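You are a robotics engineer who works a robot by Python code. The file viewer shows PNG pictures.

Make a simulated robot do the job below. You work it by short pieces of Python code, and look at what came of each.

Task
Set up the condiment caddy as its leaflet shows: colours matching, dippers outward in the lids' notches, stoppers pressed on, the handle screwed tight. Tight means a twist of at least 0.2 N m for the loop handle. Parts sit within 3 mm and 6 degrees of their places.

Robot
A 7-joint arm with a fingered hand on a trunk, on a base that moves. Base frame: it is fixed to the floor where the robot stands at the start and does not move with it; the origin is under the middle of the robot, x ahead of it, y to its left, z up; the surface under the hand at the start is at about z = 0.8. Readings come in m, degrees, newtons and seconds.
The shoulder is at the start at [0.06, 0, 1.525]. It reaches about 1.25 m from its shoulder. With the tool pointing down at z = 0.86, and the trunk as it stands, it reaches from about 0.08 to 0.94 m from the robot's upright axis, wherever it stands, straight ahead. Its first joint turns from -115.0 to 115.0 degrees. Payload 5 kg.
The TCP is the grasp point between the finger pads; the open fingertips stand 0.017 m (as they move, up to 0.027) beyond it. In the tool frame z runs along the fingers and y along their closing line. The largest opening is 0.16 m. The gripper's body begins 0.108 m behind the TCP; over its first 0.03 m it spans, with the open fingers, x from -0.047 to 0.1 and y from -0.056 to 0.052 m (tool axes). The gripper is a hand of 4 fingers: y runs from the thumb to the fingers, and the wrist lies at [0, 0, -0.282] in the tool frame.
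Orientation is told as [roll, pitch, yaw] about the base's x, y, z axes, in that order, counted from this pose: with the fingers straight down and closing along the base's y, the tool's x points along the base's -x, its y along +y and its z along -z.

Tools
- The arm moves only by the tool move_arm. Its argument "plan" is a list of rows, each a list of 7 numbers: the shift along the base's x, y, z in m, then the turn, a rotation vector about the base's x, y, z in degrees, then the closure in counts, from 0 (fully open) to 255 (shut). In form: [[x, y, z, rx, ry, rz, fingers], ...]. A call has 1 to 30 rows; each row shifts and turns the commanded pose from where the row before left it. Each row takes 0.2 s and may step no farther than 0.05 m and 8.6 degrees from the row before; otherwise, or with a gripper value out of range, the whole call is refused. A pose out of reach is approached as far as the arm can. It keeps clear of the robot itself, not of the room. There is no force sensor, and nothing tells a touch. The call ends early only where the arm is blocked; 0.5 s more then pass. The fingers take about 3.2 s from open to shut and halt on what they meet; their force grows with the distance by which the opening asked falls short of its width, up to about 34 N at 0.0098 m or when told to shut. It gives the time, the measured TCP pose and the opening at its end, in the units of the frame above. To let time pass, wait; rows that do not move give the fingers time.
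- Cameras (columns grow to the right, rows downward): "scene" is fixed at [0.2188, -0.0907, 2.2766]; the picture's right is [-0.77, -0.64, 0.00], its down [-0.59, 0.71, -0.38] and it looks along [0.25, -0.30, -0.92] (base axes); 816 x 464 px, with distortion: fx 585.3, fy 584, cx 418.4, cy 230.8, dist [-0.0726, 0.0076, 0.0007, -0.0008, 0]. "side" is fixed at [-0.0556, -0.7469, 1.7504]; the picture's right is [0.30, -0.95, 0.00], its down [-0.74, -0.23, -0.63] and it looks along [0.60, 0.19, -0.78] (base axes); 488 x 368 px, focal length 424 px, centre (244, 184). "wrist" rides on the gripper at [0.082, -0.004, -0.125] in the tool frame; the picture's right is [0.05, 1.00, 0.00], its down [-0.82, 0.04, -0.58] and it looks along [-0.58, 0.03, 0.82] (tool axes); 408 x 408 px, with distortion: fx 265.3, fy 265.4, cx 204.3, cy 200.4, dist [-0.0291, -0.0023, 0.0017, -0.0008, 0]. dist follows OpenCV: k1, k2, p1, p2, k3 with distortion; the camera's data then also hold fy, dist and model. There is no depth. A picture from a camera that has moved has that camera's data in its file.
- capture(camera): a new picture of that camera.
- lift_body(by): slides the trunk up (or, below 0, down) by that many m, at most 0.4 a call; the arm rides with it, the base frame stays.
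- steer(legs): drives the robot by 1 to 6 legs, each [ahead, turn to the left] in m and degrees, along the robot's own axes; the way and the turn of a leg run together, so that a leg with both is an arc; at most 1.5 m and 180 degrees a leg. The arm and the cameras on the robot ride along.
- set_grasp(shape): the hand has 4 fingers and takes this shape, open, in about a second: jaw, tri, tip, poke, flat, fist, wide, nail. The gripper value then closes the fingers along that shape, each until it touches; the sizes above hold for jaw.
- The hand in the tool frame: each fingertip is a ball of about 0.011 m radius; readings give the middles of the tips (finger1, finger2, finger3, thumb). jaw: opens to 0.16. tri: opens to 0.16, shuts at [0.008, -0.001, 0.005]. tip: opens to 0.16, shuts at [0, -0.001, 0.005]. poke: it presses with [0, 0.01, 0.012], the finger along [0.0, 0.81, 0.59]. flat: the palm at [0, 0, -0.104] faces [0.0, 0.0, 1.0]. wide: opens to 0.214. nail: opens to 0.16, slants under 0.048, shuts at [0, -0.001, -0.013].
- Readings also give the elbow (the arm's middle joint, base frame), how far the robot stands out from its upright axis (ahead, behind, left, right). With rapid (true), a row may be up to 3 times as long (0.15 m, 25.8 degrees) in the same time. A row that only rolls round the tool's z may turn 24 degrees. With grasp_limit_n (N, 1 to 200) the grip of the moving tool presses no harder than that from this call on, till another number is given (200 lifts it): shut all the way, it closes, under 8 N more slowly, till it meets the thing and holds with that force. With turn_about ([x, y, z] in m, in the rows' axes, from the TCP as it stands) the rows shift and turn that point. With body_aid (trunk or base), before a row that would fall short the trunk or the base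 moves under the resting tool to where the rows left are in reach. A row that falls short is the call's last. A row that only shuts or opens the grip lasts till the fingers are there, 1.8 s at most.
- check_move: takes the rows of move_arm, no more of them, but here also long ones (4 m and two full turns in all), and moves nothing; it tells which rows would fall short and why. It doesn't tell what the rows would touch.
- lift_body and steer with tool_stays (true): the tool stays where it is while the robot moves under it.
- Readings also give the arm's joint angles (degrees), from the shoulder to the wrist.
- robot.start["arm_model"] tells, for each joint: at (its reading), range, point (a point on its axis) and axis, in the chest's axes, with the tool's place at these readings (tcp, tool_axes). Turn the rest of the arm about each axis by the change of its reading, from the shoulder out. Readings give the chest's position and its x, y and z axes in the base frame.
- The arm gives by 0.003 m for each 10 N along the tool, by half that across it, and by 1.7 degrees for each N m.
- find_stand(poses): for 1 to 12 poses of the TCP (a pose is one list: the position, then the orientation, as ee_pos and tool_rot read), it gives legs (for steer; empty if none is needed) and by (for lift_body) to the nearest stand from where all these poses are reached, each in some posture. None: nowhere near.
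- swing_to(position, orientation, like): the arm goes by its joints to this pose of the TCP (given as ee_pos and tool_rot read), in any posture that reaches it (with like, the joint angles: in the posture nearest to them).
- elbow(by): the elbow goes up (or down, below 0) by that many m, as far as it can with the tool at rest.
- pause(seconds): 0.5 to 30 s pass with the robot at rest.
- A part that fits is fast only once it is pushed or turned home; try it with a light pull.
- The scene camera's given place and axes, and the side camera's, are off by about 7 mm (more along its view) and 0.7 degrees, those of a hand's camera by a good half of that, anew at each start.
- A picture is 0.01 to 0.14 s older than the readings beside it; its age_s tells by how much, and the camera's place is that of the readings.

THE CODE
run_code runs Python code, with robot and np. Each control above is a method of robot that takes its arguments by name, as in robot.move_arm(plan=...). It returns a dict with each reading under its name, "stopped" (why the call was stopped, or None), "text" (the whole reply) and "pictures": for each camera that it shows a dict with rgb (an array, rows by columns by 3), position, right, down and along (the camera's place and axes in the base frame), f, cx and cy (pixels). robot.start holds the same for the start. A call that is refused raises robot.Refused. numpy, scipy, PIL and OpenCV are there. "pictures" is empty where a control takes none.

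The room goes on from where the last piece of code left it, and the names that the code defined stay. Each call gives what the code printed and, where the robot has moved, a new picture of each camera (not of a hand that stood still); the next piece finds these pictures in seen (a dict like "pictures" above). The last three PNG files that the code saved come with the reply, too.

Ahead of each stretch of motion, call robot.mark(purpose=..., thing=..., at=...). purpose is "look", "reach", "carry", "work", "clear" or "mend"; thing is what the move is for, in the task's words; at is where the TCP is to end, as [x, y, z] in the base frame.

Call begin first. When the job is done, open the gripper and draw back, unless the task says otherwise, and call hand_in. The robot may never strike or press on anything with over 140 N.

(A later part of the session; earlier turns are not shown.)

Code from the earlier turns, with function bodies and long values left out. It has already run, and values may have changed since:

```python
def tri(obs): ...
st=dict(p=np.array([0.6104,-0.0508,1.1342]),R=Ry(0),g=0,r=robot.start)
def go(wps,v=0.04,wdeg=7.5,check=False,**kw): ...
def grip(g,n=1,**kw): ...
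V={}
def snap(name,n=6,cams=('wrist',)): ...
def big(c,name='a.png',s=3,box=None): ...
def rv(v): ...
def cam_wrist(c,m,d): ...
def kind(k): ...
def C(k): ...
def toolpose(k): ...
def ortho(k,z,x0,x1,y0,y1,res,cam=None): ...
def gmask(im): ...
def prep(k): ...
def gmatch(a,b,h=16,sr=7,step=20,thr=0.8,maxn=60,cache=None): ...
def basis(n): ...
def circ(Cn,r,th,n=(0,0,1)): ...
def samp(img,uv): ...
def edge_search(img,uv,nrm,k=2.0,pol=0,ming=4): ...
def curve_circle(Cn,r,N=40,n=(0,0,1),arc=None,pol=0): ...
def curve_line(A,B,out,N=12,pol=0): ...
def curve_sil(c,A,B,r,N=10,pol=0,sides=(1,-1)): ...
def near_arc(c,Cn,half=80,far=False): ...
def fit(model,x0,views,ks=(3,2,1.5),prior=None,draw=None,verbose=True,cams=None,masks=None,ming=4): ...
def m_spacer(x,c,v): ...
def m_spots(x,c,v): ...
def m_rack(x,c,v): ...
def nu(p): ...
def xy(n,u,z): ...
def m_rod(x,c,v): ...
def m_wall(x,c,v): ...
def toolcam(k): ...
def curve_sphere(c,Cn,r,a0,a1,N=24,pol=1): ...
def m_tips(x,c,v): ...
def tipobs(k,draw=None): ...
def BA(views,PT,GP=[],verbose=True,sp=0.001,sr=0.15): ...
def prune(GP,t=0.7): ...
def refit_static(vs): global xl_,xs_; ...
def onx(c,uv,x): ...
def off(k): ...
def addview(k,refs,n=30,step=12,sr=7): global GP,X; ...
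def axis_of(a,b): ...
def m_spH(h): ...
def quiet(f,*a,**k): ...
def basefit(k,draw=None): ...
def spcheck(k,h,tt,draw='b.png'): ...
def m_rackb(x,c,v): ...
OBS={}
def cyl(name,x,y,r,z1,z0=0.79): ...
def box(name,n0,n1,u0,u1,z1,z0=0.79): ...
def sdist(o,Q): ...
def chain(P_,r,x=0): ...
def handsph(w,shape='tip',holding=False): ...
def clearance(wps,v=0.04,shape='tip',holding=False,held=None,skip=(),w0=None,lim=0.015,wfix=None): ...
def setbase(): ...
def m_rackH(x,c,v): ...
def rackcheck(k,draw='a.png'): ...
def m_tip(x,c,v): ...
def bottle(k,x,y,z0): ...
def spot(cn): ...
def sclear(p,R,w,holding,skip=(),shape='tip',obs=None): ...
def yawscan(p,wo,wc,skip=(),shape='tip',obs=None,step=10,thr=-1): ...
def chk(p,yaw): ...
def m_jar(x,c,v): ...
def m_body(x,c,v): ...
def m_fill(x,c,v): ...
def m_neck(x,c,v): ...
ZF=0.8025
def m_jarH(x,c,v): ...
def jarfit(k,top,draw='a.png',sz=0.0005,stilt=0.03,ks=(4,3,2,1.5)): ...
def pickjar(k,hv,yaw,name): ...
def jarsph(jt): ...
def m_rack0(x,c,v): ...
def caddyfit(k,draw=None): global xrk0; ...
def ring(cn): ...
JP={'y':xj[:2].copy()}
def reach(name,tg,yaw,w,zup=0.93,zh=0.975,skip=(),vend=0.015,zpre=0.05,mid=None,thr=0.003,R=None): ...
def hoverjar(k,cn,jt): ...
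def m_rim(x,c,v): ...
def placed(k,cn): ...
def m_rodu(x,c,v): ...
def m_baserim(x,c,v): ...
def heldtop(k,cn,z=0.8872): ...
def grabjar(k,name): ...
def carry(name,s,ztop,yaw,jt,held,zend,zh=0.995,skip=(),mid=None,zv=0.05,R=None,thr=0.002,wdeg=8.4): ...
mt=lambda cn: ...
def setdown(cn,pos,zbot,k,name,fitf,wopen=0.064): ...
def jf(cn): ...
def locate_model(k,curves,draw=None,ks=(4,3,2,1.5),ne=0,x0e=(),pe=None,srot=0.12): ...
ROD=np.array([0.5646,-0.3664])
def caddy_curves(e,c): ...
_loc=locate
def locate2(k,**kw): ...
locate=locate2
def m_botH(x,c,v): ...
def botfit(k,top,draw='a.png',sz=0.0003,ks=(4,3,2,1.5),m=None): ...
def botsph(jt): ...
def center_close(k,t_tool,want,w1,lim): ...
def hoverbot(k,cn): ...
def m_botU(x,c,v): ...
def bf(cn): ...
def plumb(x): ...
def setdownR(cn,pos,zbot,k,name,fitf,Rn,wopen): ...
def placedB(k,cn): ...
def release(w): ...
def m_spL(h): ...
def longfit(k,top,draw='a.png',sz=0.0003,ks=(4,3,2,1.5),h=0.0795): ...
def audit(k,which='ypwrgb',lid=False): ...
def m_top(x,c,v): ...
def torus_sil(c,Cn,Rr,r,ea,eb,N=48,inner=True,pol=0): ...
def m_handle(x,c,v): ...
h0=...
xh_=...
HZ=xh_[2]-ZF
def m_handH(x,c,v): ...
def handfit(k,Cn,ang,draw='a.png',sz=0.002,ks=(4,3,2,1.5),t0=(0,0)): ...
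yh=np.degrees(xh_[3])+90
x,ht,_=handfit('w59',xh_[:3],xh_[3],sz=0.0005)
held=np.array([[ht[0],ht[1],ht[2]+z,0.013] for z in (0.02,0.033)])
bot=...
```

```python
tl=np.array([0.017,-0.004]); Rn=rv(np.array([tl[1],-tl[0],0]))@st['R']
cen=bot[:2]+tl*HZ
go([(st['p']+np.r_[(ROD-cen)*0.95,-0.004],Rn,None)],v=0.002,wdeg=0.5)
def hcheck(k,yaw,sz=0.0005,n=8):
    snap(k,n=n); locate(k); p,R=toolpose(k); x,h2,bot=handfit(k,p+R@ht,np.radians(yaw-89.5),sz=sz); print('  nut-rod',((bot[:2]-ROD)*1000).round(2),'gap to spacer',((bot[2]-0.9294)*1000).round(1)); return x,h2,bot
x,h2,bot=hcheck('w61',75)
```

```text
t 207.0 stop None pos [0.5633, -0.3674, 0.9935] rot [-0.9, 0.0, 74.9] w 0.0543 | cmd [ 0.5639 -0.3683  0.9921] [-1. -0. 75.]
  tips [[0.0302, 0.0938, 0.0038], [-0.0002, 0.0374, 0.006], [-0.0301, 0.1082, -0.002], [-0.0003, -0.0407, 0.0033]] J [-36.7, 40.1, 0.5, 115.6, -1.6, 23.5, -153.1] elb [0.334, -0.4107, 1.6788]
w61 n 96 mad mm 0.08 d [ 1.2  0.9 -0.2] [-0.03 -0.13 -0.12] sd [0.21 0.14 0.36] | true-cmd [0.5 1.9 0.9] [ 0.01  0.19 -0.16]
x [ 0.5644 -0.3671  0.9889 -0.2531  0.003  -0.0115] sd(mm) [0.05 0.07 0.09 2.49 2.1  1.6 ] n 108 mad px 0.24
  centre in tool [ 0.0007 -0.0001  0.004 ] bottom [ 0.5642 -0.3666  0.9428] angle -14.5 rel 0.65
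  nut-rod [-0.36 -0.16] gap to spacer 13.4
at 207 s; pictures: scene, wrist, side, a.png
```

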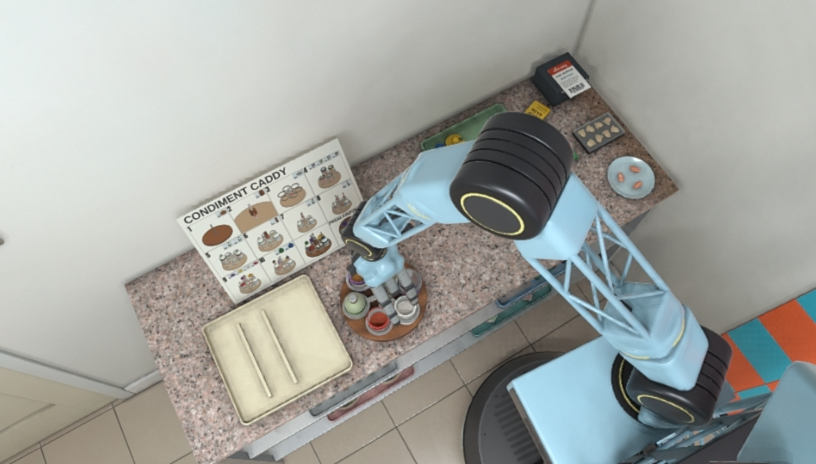

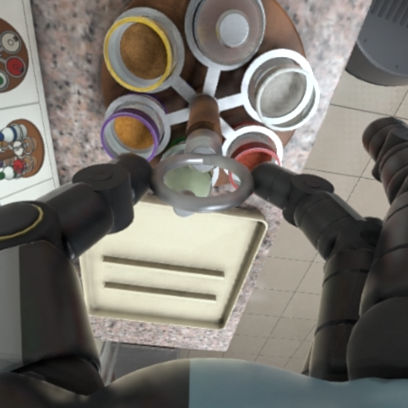

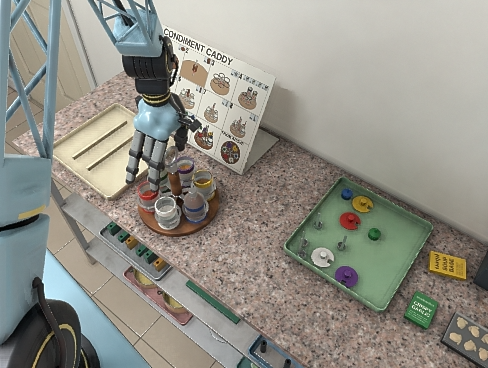

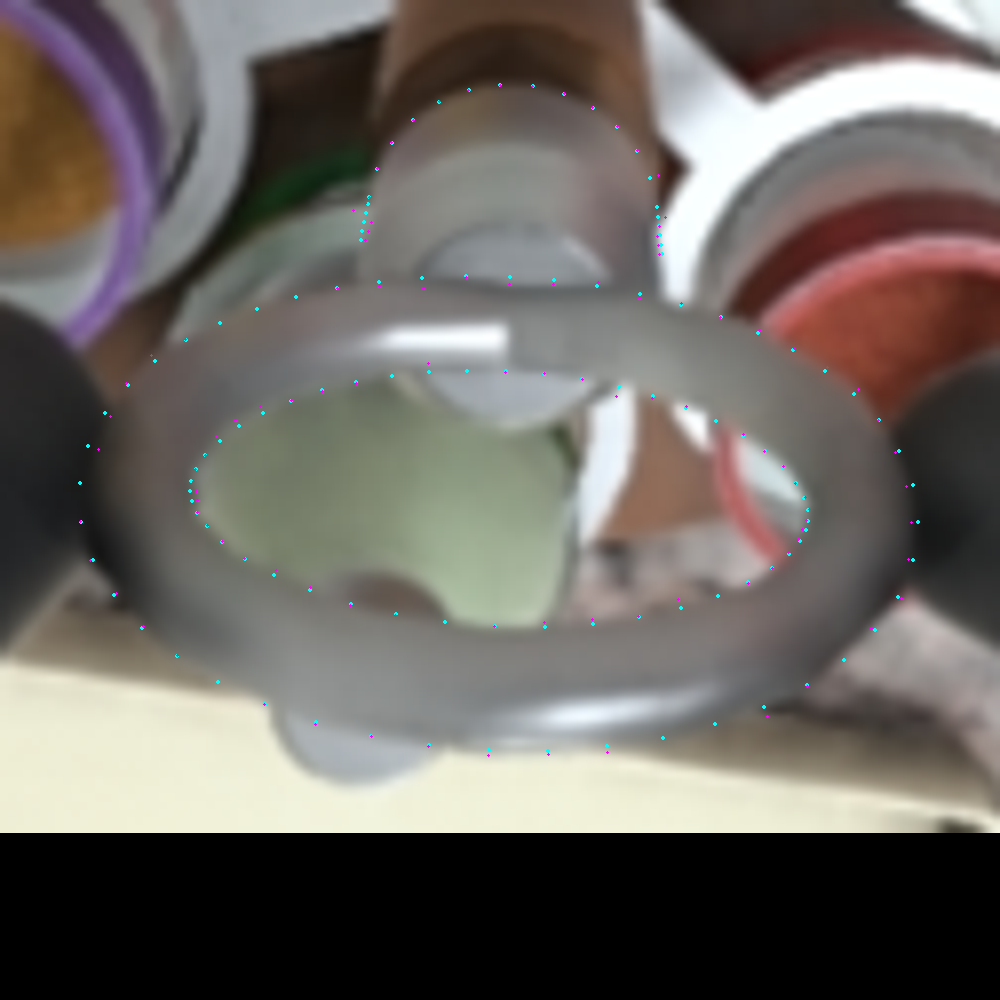

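```python
go([(st['p']+[0.0003,0.0001,-0.007],None,None)],v=0.002)
x,h2,bot=hcheck('w62',75,sz=0.003)
```

```text
t 208.1 stop None pos [0.5642, -0.3671, 0.9855] rot [-0.7, 0.1, 74.9] w 0.0543 | cmd [ 0.5642 -0.3682  0.9851] [-1. -0. 75.]
  tips [[0.0302, 0.0938, 0.0038], [-0.0002, 0.0374, 0.006], [-0.0301, 0.1082, -0.002], [-0.0003, -0.0407, 0.0033]] J [-36.6, 41.0, 0.5, 115.5, -1.7, 22.9, -152.9] elb [0.3399, -0.4107, 1.6725]
w62 n 105 mad mm 0.09 d [ 1.7 -0.1  0.7] [ 0.01  0.08 -0.06] sd [0.19 0.13 0.35] | true-cmd [0.5 1.7 0.5] [ 0.02  0.37 -0.18]
x [ 0.5647 -0.3672  0.9814 -0.2511  0.0084 -0.0186] sd(mm) [0.05 0.14 0.23 2.66 2.03 1.98] n 112 mad px 0.26
  centre in tool [ 0.0007 -0.0001  0.0041] bottom [ 0.5643 -0.3663  0.9354] angle -14.39 rel 0.8
  nut-rod [-0.27  0.09] gap to spacer 6.0
at 208 s; pictures: scene, wrist, side, a.png
```

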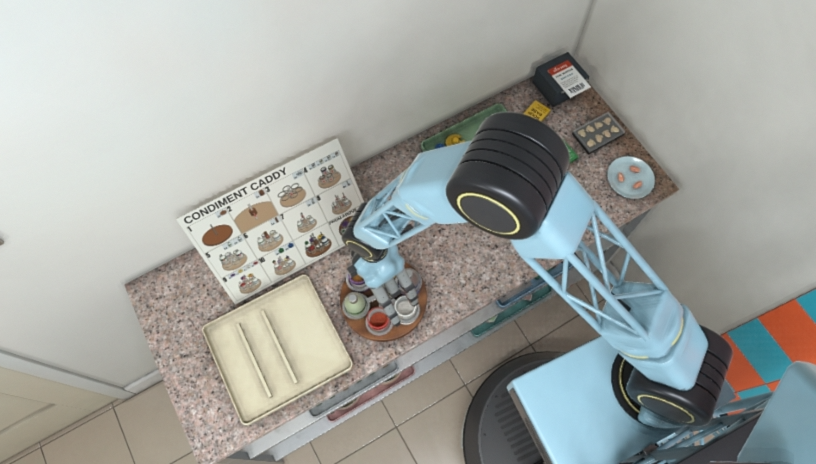

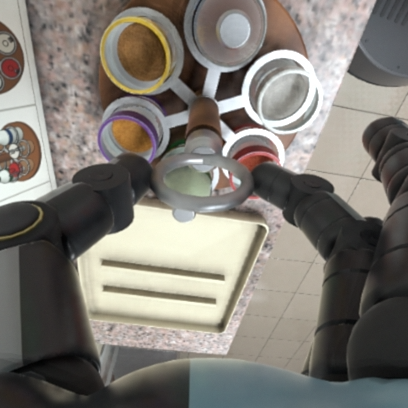

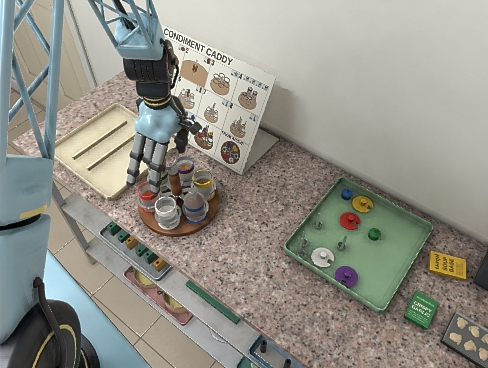

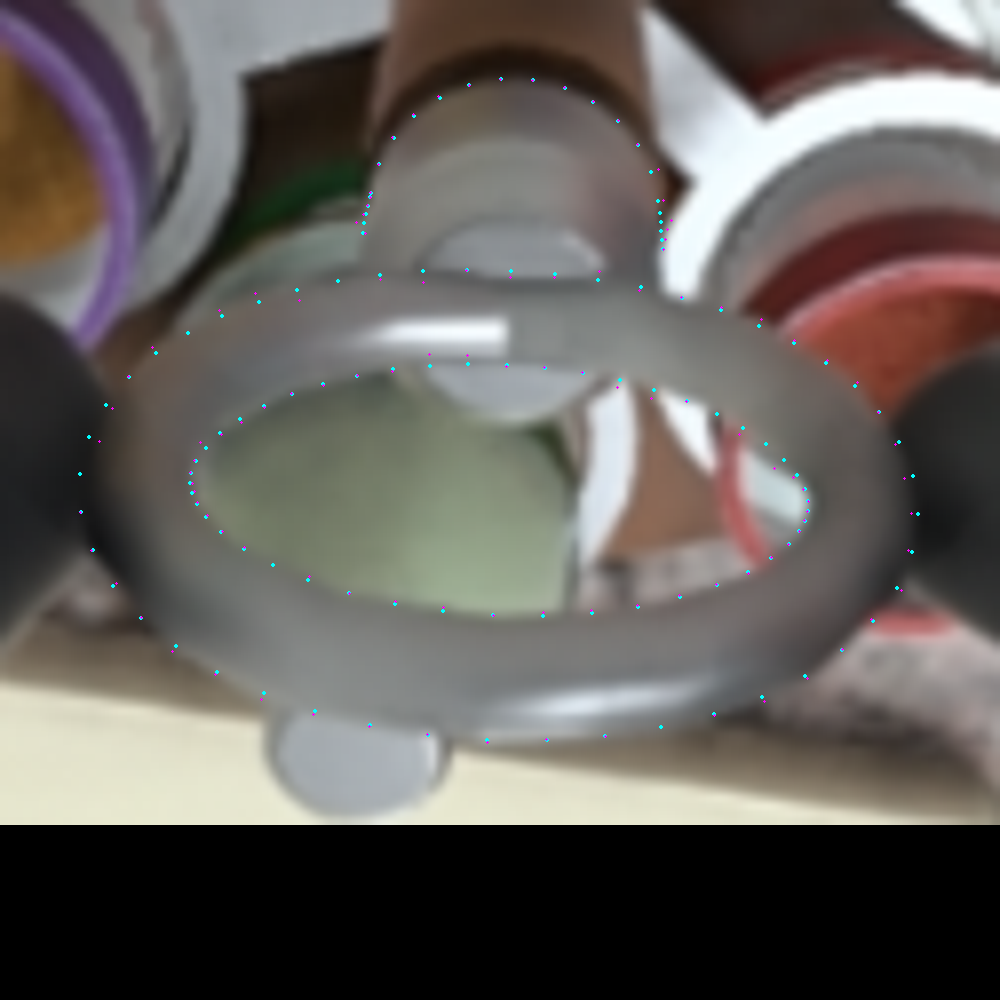

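```python
go([(st['p']+[0.0001,0,-0.004],None,None)],v=0.0015)
x,h2,bot=hcheck('w63',75,sz=0.003)
```

```text
t 209.2 stop None pos [0.5653, -0.3669, 0.9838] rot [-0.8, 0.1, 74.9] w 0.0545 | cmd [ 0.5643 -0.3682  0.9811] [-1. -0. 75.]
  tips [[0.0302, 0.0938, 0.0038], [-0.0002, 0.0374, 0.006], [-0.0301, 0.1082, -0.002], [-0.0006, -0.0395, 0.0043]] J [-36.5, 41.3, 0.6, 115.3, -1.8, 22.6, -152.9] elb [0.3438, -0.4078, 1.6708]
w63 n 104 mad mm 0.09 d [0.3 0.1 0.7] [ 0.04 -0.02 -0.07] sd [0.19 0.13 0.36] | true-cmd [0.9 2.2 1.9] [ 0.03  0.22 -0.14]
x [ 0.5647 -0.3662  0.979  -0.2537 -0.0001 -0.0073] sd(mm) [0.05 0.14 0.22 2.67 2.01 2.03] n 107 mad px 0.25
  centre in tool [0.0003 0.0005 0.0039] bottom [ 0.5647 -0.3658  0.933 ] angle -14.54 rel 0.6
  nut-rod [0.12 0.58] gap to spacer 3.6
at 209 s; pictures: scene, wrist, side, a.png
```

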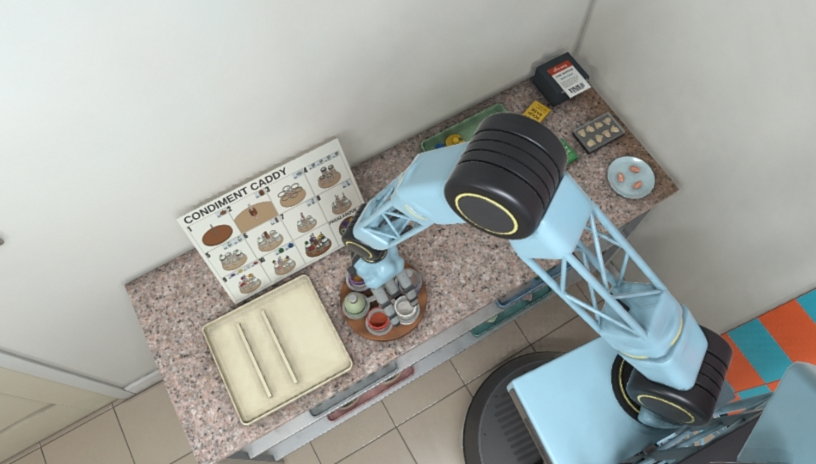

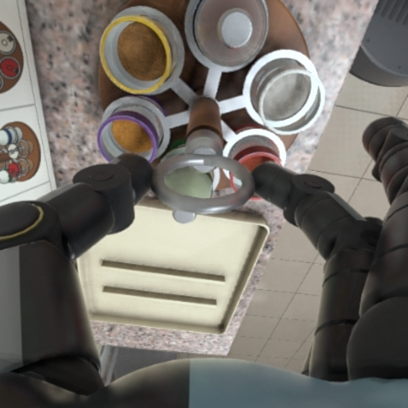

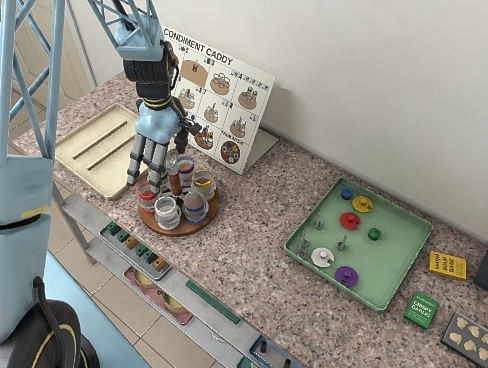

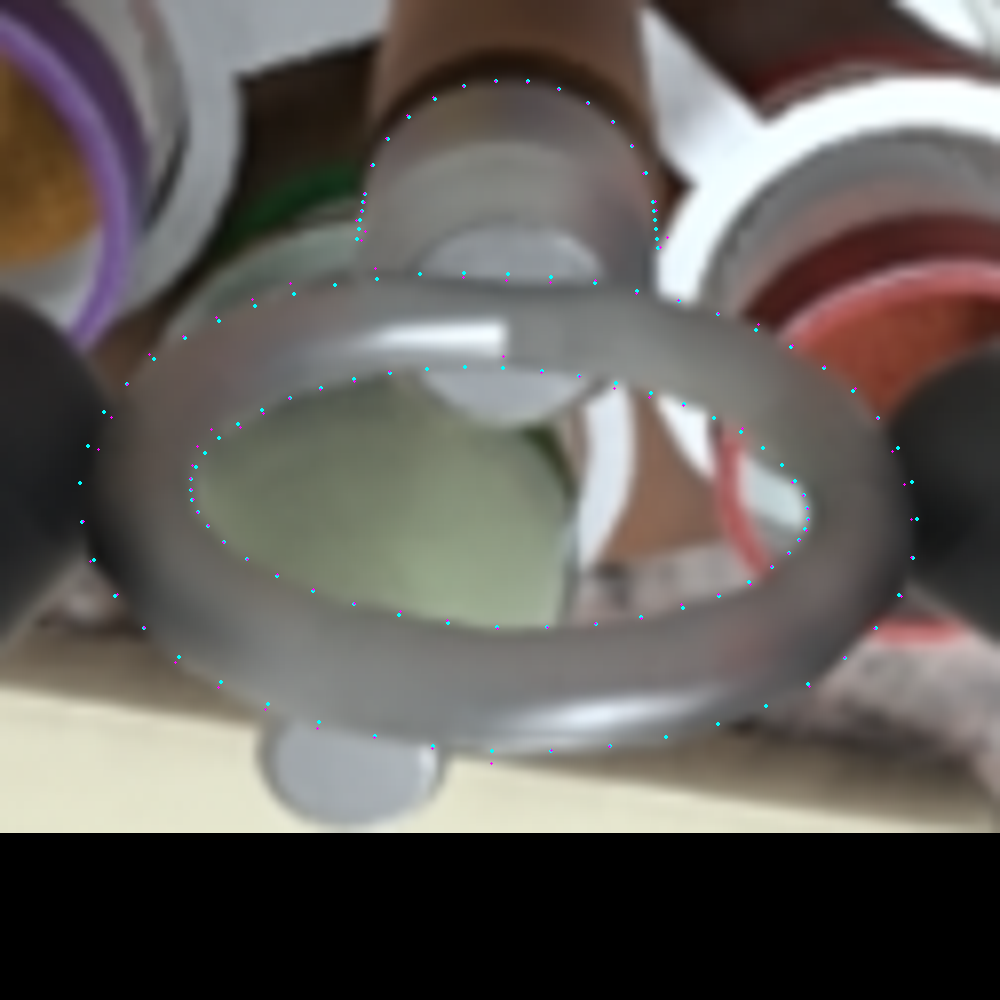

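```python
robot.mark(purpose='work',thing='loop handle',at=[0.5643,-0.3675,0.979])
YAW=75.
def turn(d,dz,dxy=(0,0),wdeg=8.0,**kw):
    global YAW
    YAW+=d; go([(st['p']+[dxy[0],dxy[1],dz],rv(np.radians([0,0,d]))@st['R'],None)],wdeg=wdeg,**kw)
JP0={k:v.copy() for k,v in JP.items()}
def caddy_move(k,draw=None,x0=(0,0,0)):
    def m(x,c,v):
        L=[]; Rz=rv([0,0,x[2]])[:2,:2]
        for cn,q in JP0.items():
            q2=ROD+x[:2]+Rz@(q-ROD)
            L+=m_rim([*q2,0.8872],c,v) if cn in 'ypwr' else m_botU([*q2,0.9204,0,0],c,v)[:1]
        return L
    x=quiet(fit,m,x0,[k],ks=(4,3,2,1.5),ming=2,draw=draw); print('  jars moved',(x[:2]*1000).round(1),np.degrees(x[2]).round(2)); return x
locate=_loc
caddy_move('w63'); caddyfit('w63')
turn(-120,-0.0006,(0.0002,0.0004),grasp_limit_n=20)
x,h2,bot=hcheck('w64',YAW,sz=0.003); cm=caddy_move('w64','b.png'); caddyfit('w64')
```

```text
jars moved [-0.3 -0.1] -0.05
x [ 0.5647 -0.3656  0.0679] sd(mm) [0.05 0.05 0.65] n 149 mad px 0.2
t 212.7 stop None pos [0.5649, -0.3679, 0.9825] rot [-0.9, 0.2, -45.5] w 0.0541 | cmd [ 0.5645 -0.3678  0.9805] [ -1.  -0. -45.]
  tips [[0.0302, 0.0938, 0.0038], [0.0, 0.0375, 0.0053], [-0.0301, 0.1082, -0.002], [-0.0006, -0.0395, 0.0043]] J [-59.3, 45.6, -27.8, 114.2, 39.7, 30.8, -67.9] elb [0.321, -0.2838, 1.6467]
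w64 n 160 mad mm 0.05 d [-0.1 -0.9 -1.7] [-0.1  -0.03 -0.01] sd [0.15 0.11 0.13] | true-cmd [0.2 0.6 1.6] [ 0.18  0.08 -0.48]
x [ 0.5651 -0.3664  0.9779 -2.3464 -0.0041  0.0038] sd(mm) [0.13 0.1  0.25 2.94 2.31 1.96] n 106 mad px 0.25
  centre in tool [0.0003 0.0008 0.0042] bottom [ 0.5653 -0.3666  0.9318] angle -134.44 rel 1.04
  nut-rod [ 0.66 -0.17] gap to spacer 2.4
  jars moved [-0.5  0.3] -0.22
x [ 0.565  -0.3657  0.0691] sd(mm) [0.05 0.05 0.66] n 147 mad px 0.3
at 213 s; pictures: scene, wrist, side, a.png, b.png
```

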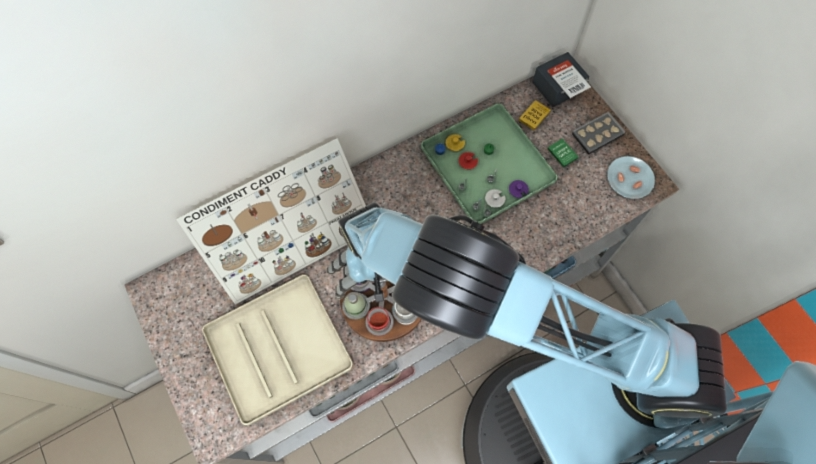

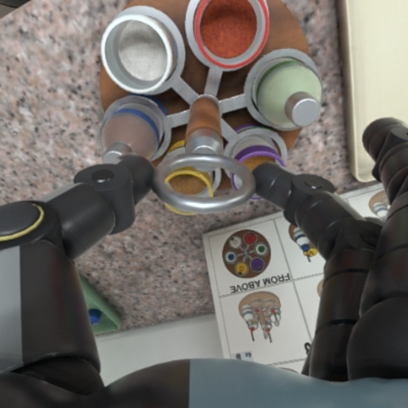

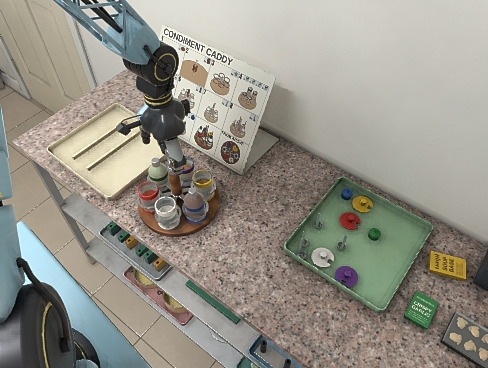

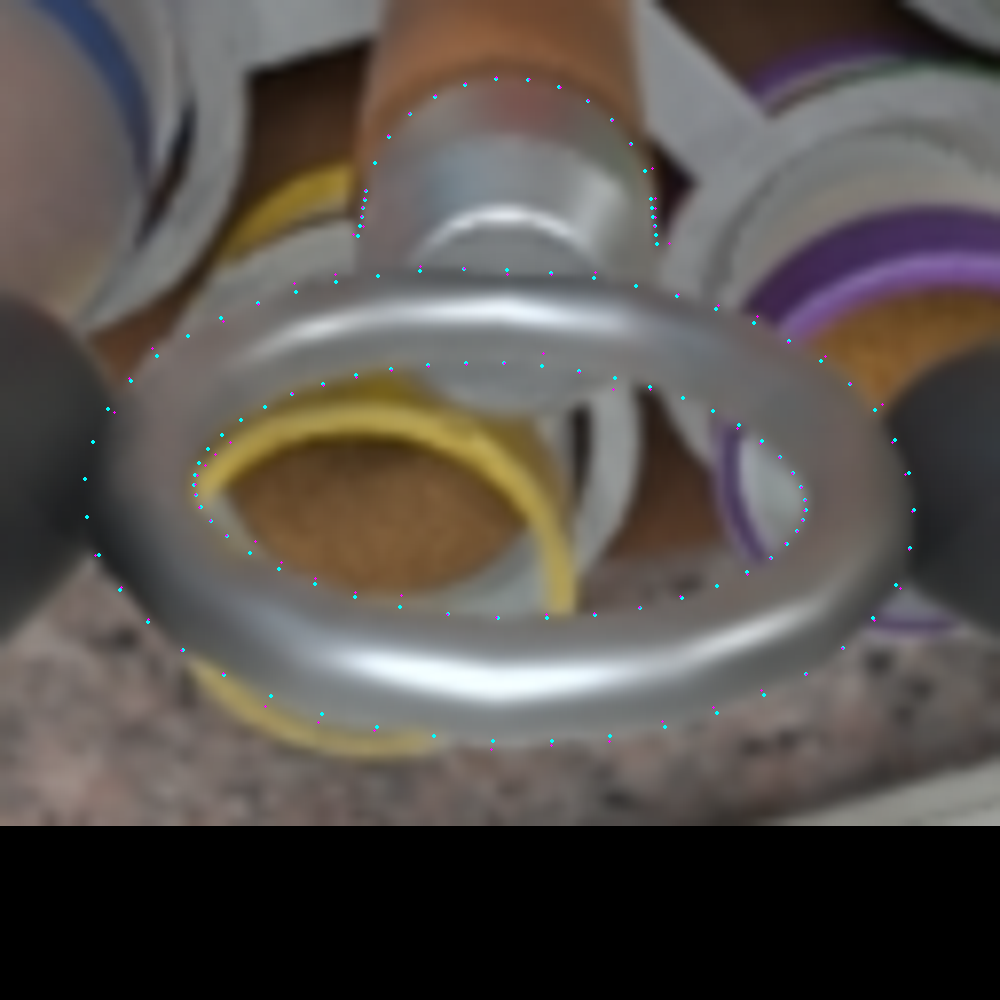

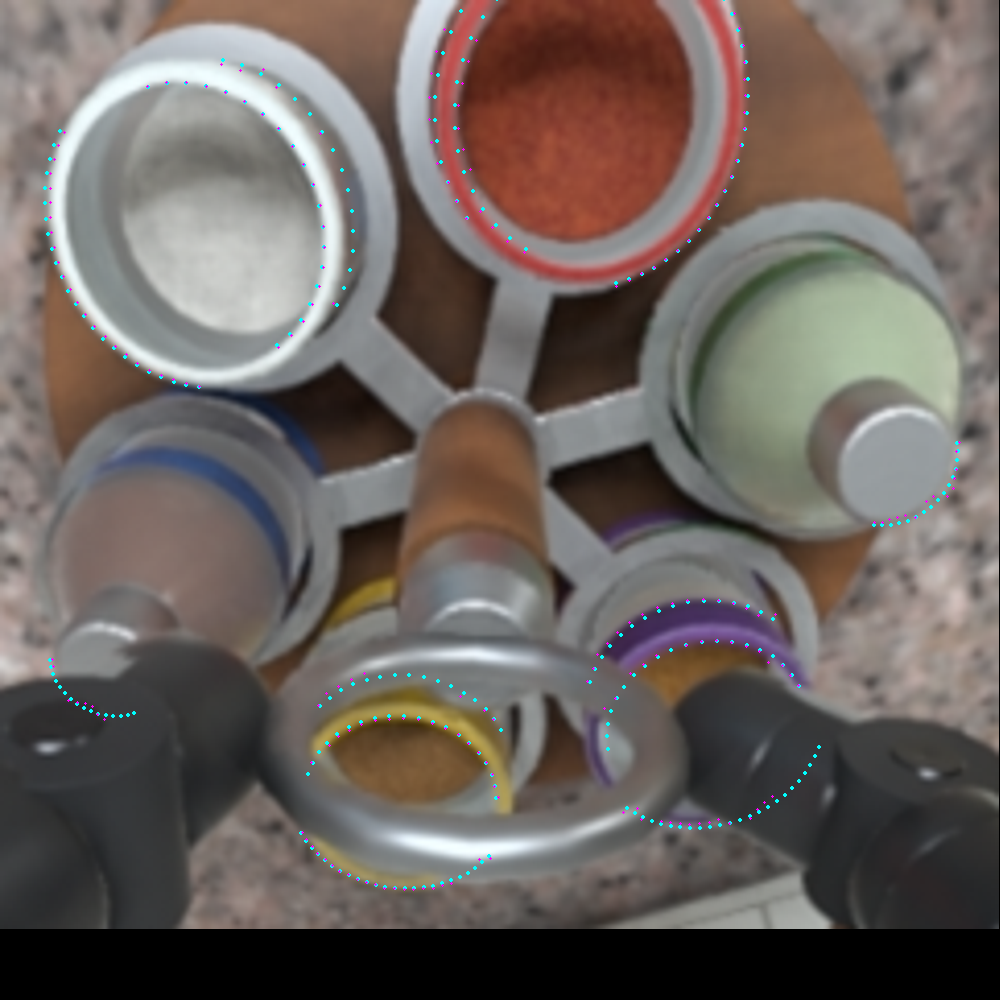

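```python
turn(-120,-0.001)
x,h2,bot=hcheck('w65',YAW,sz=0.003); cm=caddy_move('w65','b.png'); caddyfit('w65')
```

```text
t 216.3 stop None pos [0.5636, -0.3679, 0.9814] rot [-1.0, 0.3, -165.1] w 0.0545 | cmd [ 0.5645 -0.3678  0.9795] [  -1.   -0. -165.]
  tips [[0.0302, 0.0938, 0.0038], [-0.0005, 0.037, 0.0063], [-0.0301, 0.1082, -0.002], [-0.0006, -0.0395, 0.0043]] J [-74.7, 55.2, -49.4, 115.0, 66.1, 44.2, 31.5] elb [0.2951, -0.1765, 1.5863]
w65 n 137 mad mm 0.05 d [-0.6  1.2 -0.4] [-0.01  0.    0.03] sd [0.22 0.21 0.19] | true-cmd [-0.6  1.7  2.2] [ 0.02 -0.31 -0.09]
x [ 0.5647 -0.3662  0.9779 -4.4272  0.0052  0.0028] sd(mm) [0.14 0.06 0.25 2.78 2.07 1.96] n 105 mad px 0.2
  centre in tool [0.0007 0.0003 0.0038] bottom [ 0.5644 -0.3663  0.9318] angle -253.66 rel 1.43
  nut-rod [-0.16  0.08] gap to spacer 2.4
  jars moved [0.1 0.2] -0.04
x [ 0.5648 -0.3657  0.0697] sd(mm) [0.05 0.05 0.67] n 148 mad px 0.27
at 216 s; pictures: scene, wrist, side, a.png, b.png
```

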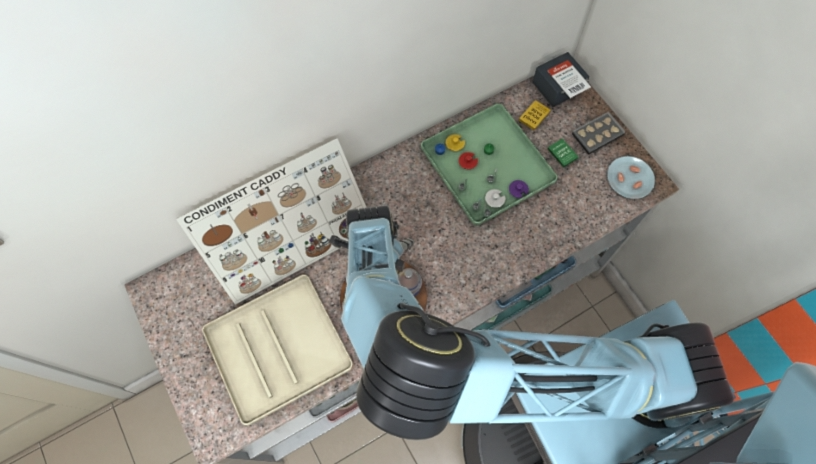

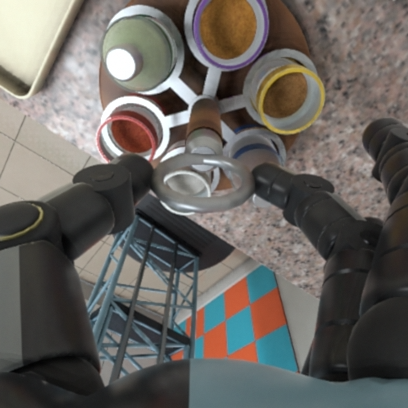

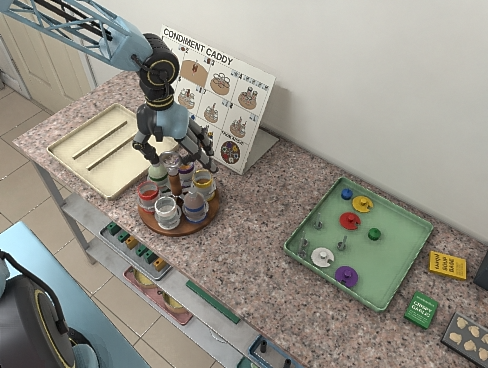

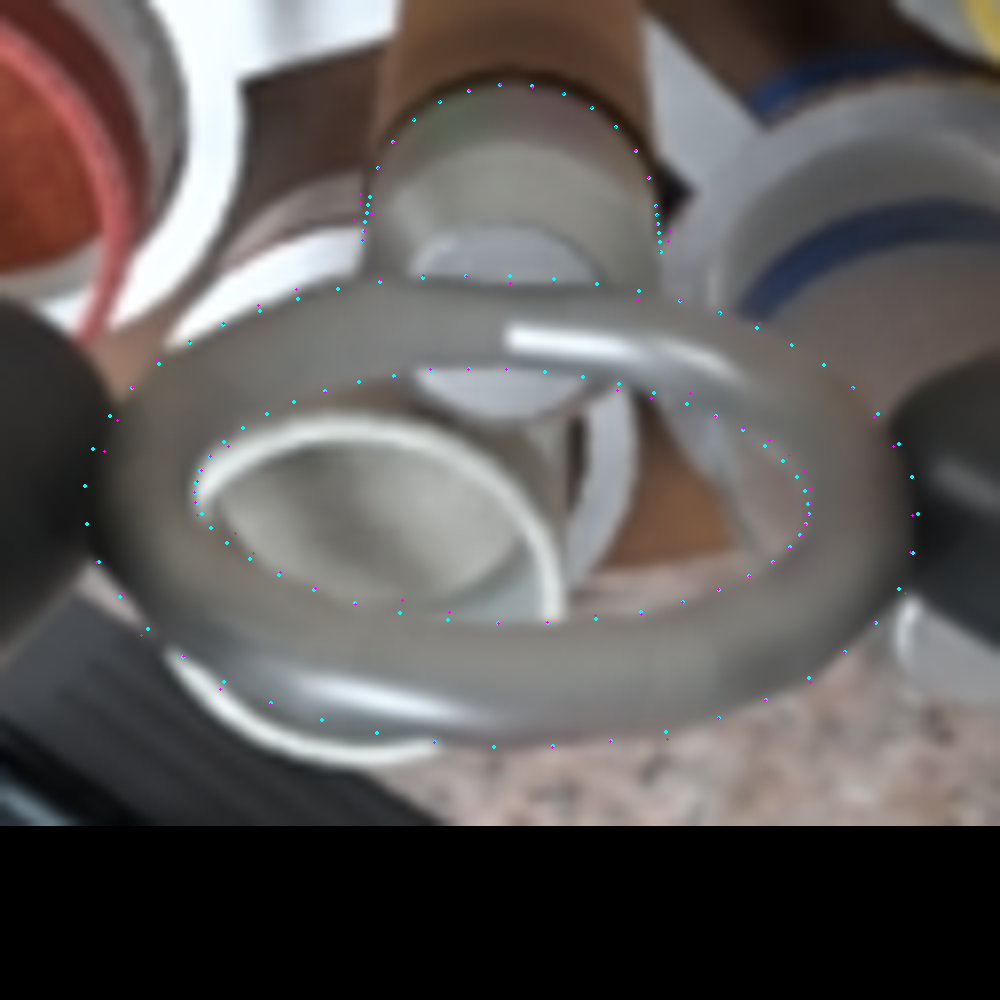

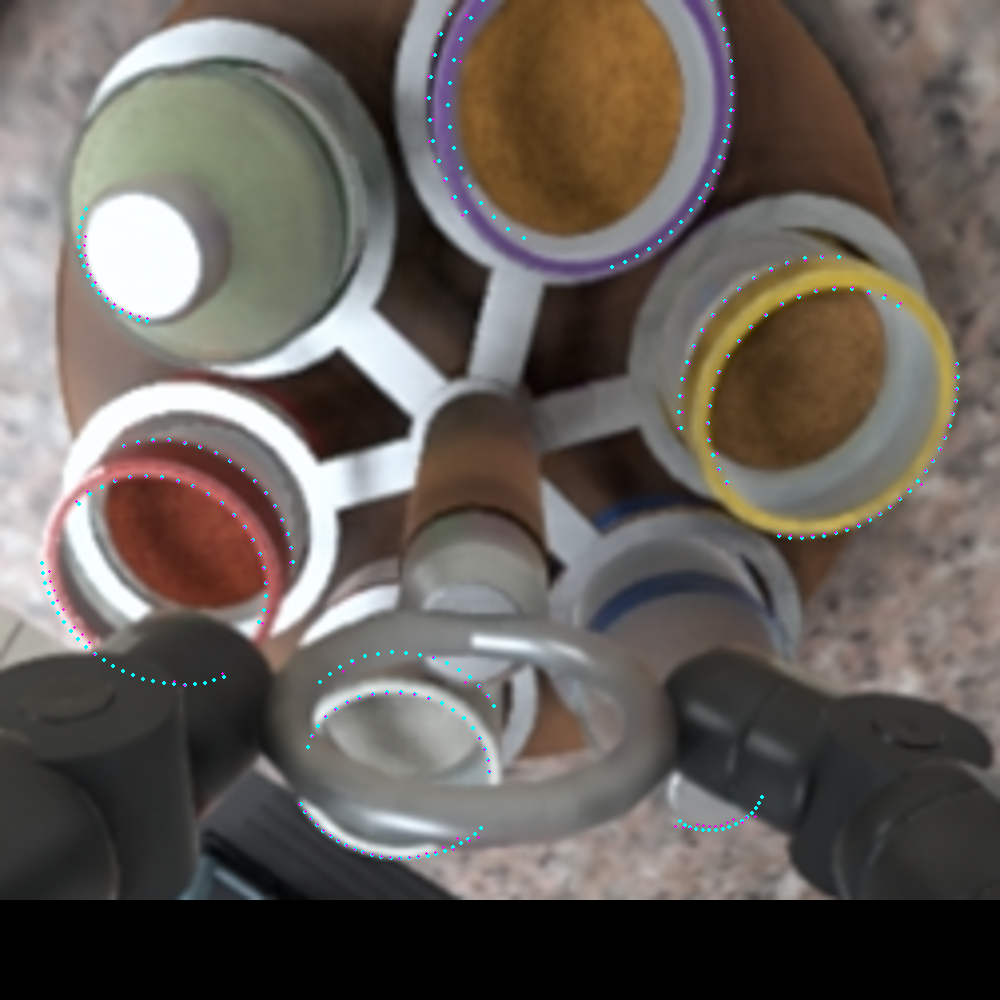

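```python
import inspect
c=snap('w66',n=8,cams=('wrist','side','scene'))
big(V['w66'],'a.png',2.5); big(V['w66_side'],'b.png',2); big(V['w66_scene'],'c.png',1.5)
```

```text
at 216 s; pictures: a.png, b.png, c.png
```

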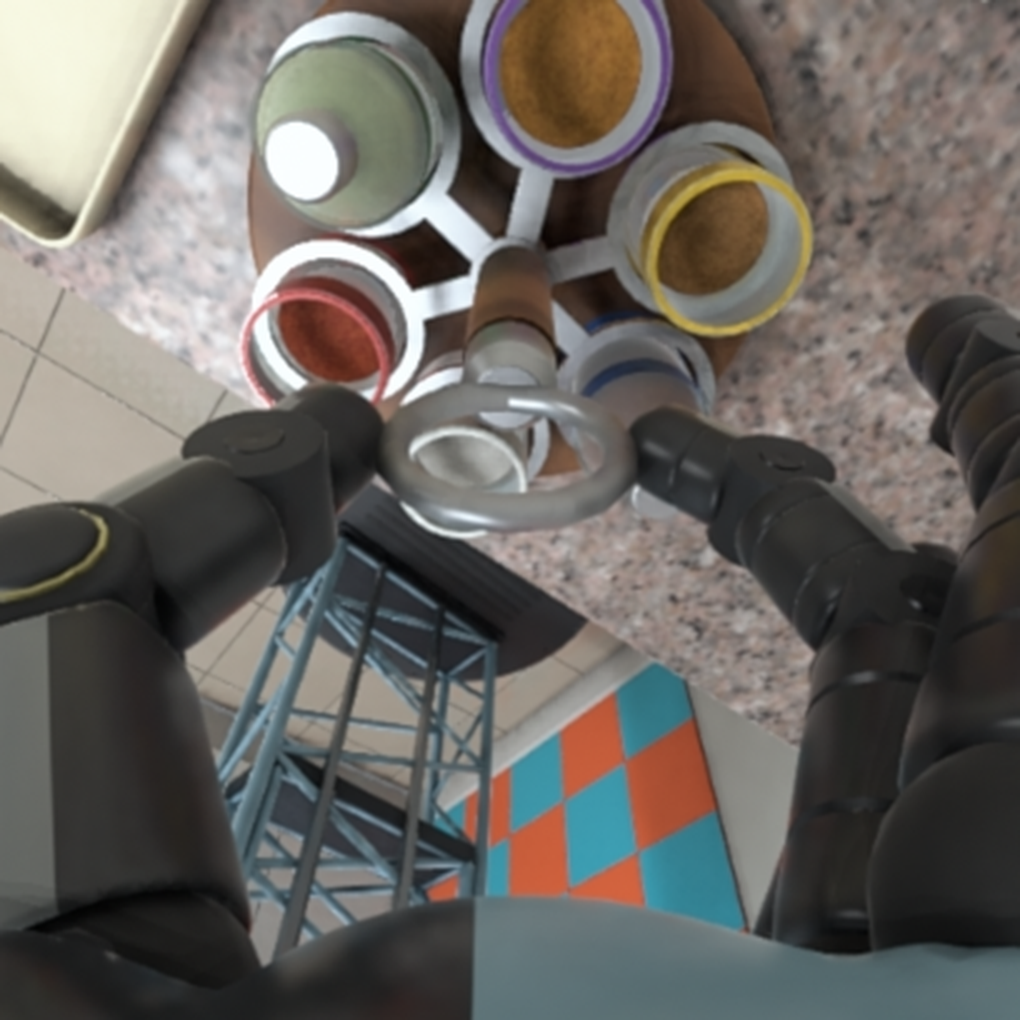

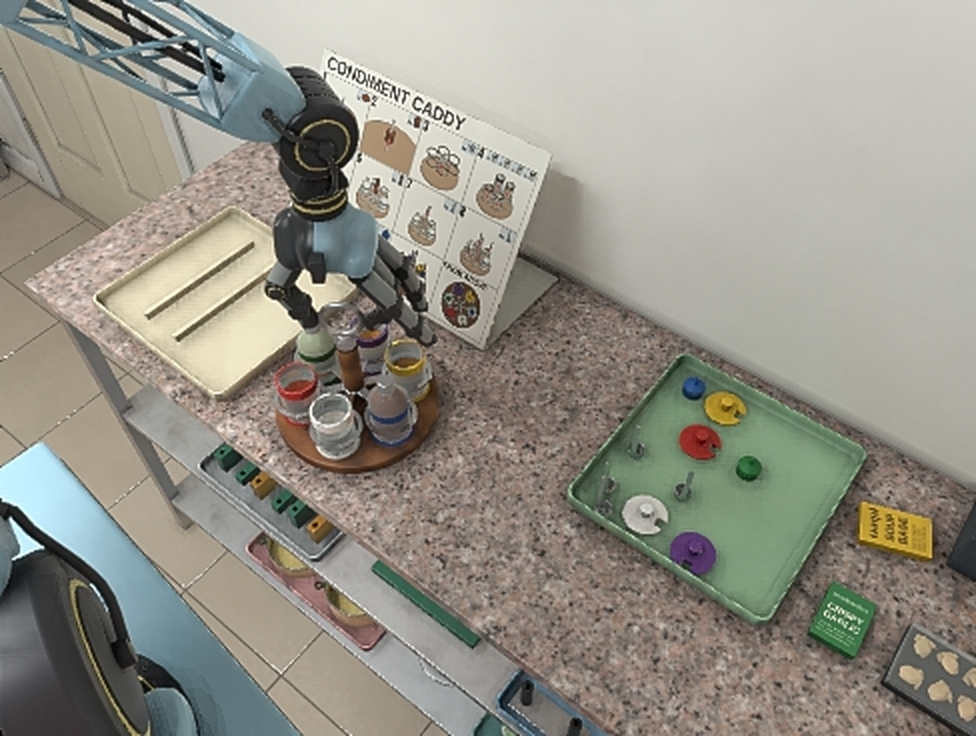

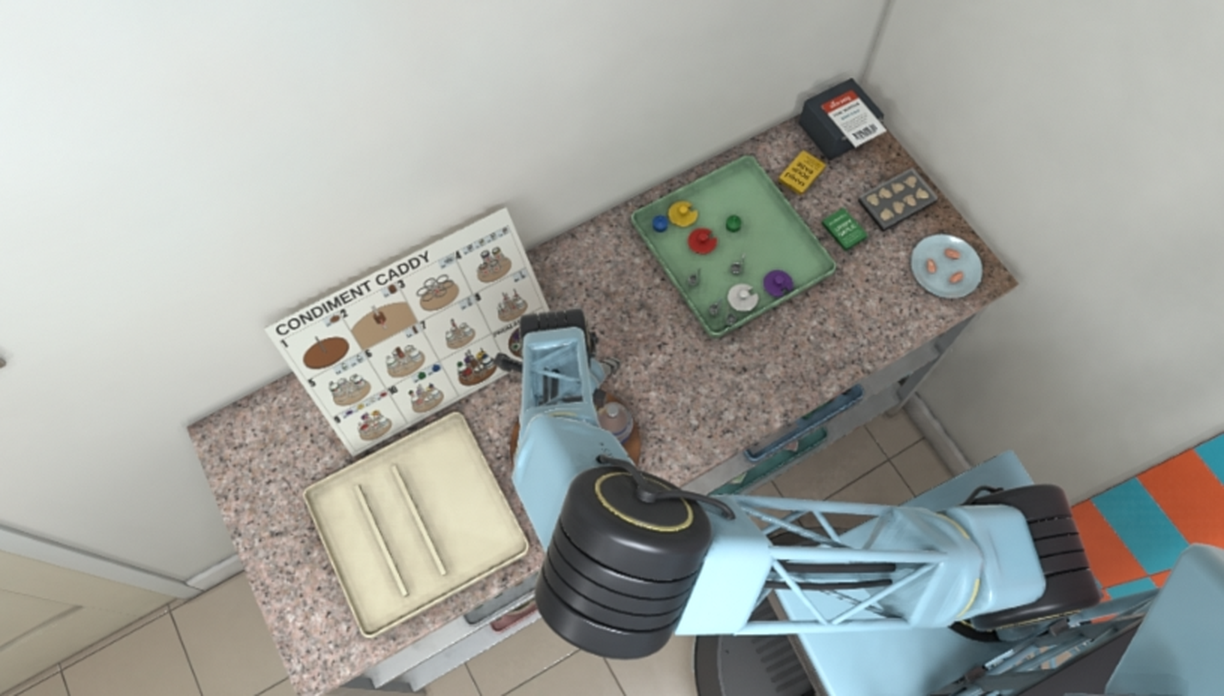

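```python
robot.mark(purpose='work',thing='loop handle',at=[0.5645,-0.3678,0.979])
turn(-50,-0.0005,grasp_limit_n=26)
hcheck('w67',YAW,sz=0.003); caddy_move('w67'); caddyfit('w67')
big(V['w67'],'b.png',8,(150,90,260,220))
```

```text
t 218.3 stop None pos [0.5636, -0.3674, 0.981] rot [-1.0, -0.1, 144.7] w 0.0537 | cmd [ 0.5645 -0.3678  0.979 ] [ -1.  -0. 145.]
  tips [[0.0299, 0.0949, 0.0035], [-0.0005, 0.037, 0.0063], [-0.0301, 0.1082, -0.002], [-0.0006, -0.0395, 0.0043]] J [-79.1, 59.6, -55.6, 115.4, 72.1, 49.1, 78.3] elb [0.2829, -0.1443, 1.5534]
w67 n 77 mad mm 0.04 d [ 1.2 -0.  -0.6] [-0.01 -0.06  0.01] sd [0.31 0.41 0.29] | true-cmd [-0.   2.   2.4] [-0.04  0.01 -0.33]
x [ 0.5646 -0.3662  0.9771 -5.3032  0.0025 -0.0018] sd(mm) [0.13 0.09 0.25 2.72 2.26 2.18] n 105 mad px 0.24
  centre in tool [0.0003 0.0003 0.0042] bottom [ 0.5645 -0.3661  0.931 ] angle -303.85 rel 1.48
  nut-rod [-0.09  0.32] gap to spacer 1.6
  jars moved [ 0.6 -0.6] 0.17
x [ 0.565  -0.3657  0.0695] sd(mm) [0.05 0.05 0.71] n 138 mad px 0.3
at 218 s; pictures: scene, wrist, side, a.png, b.png
```

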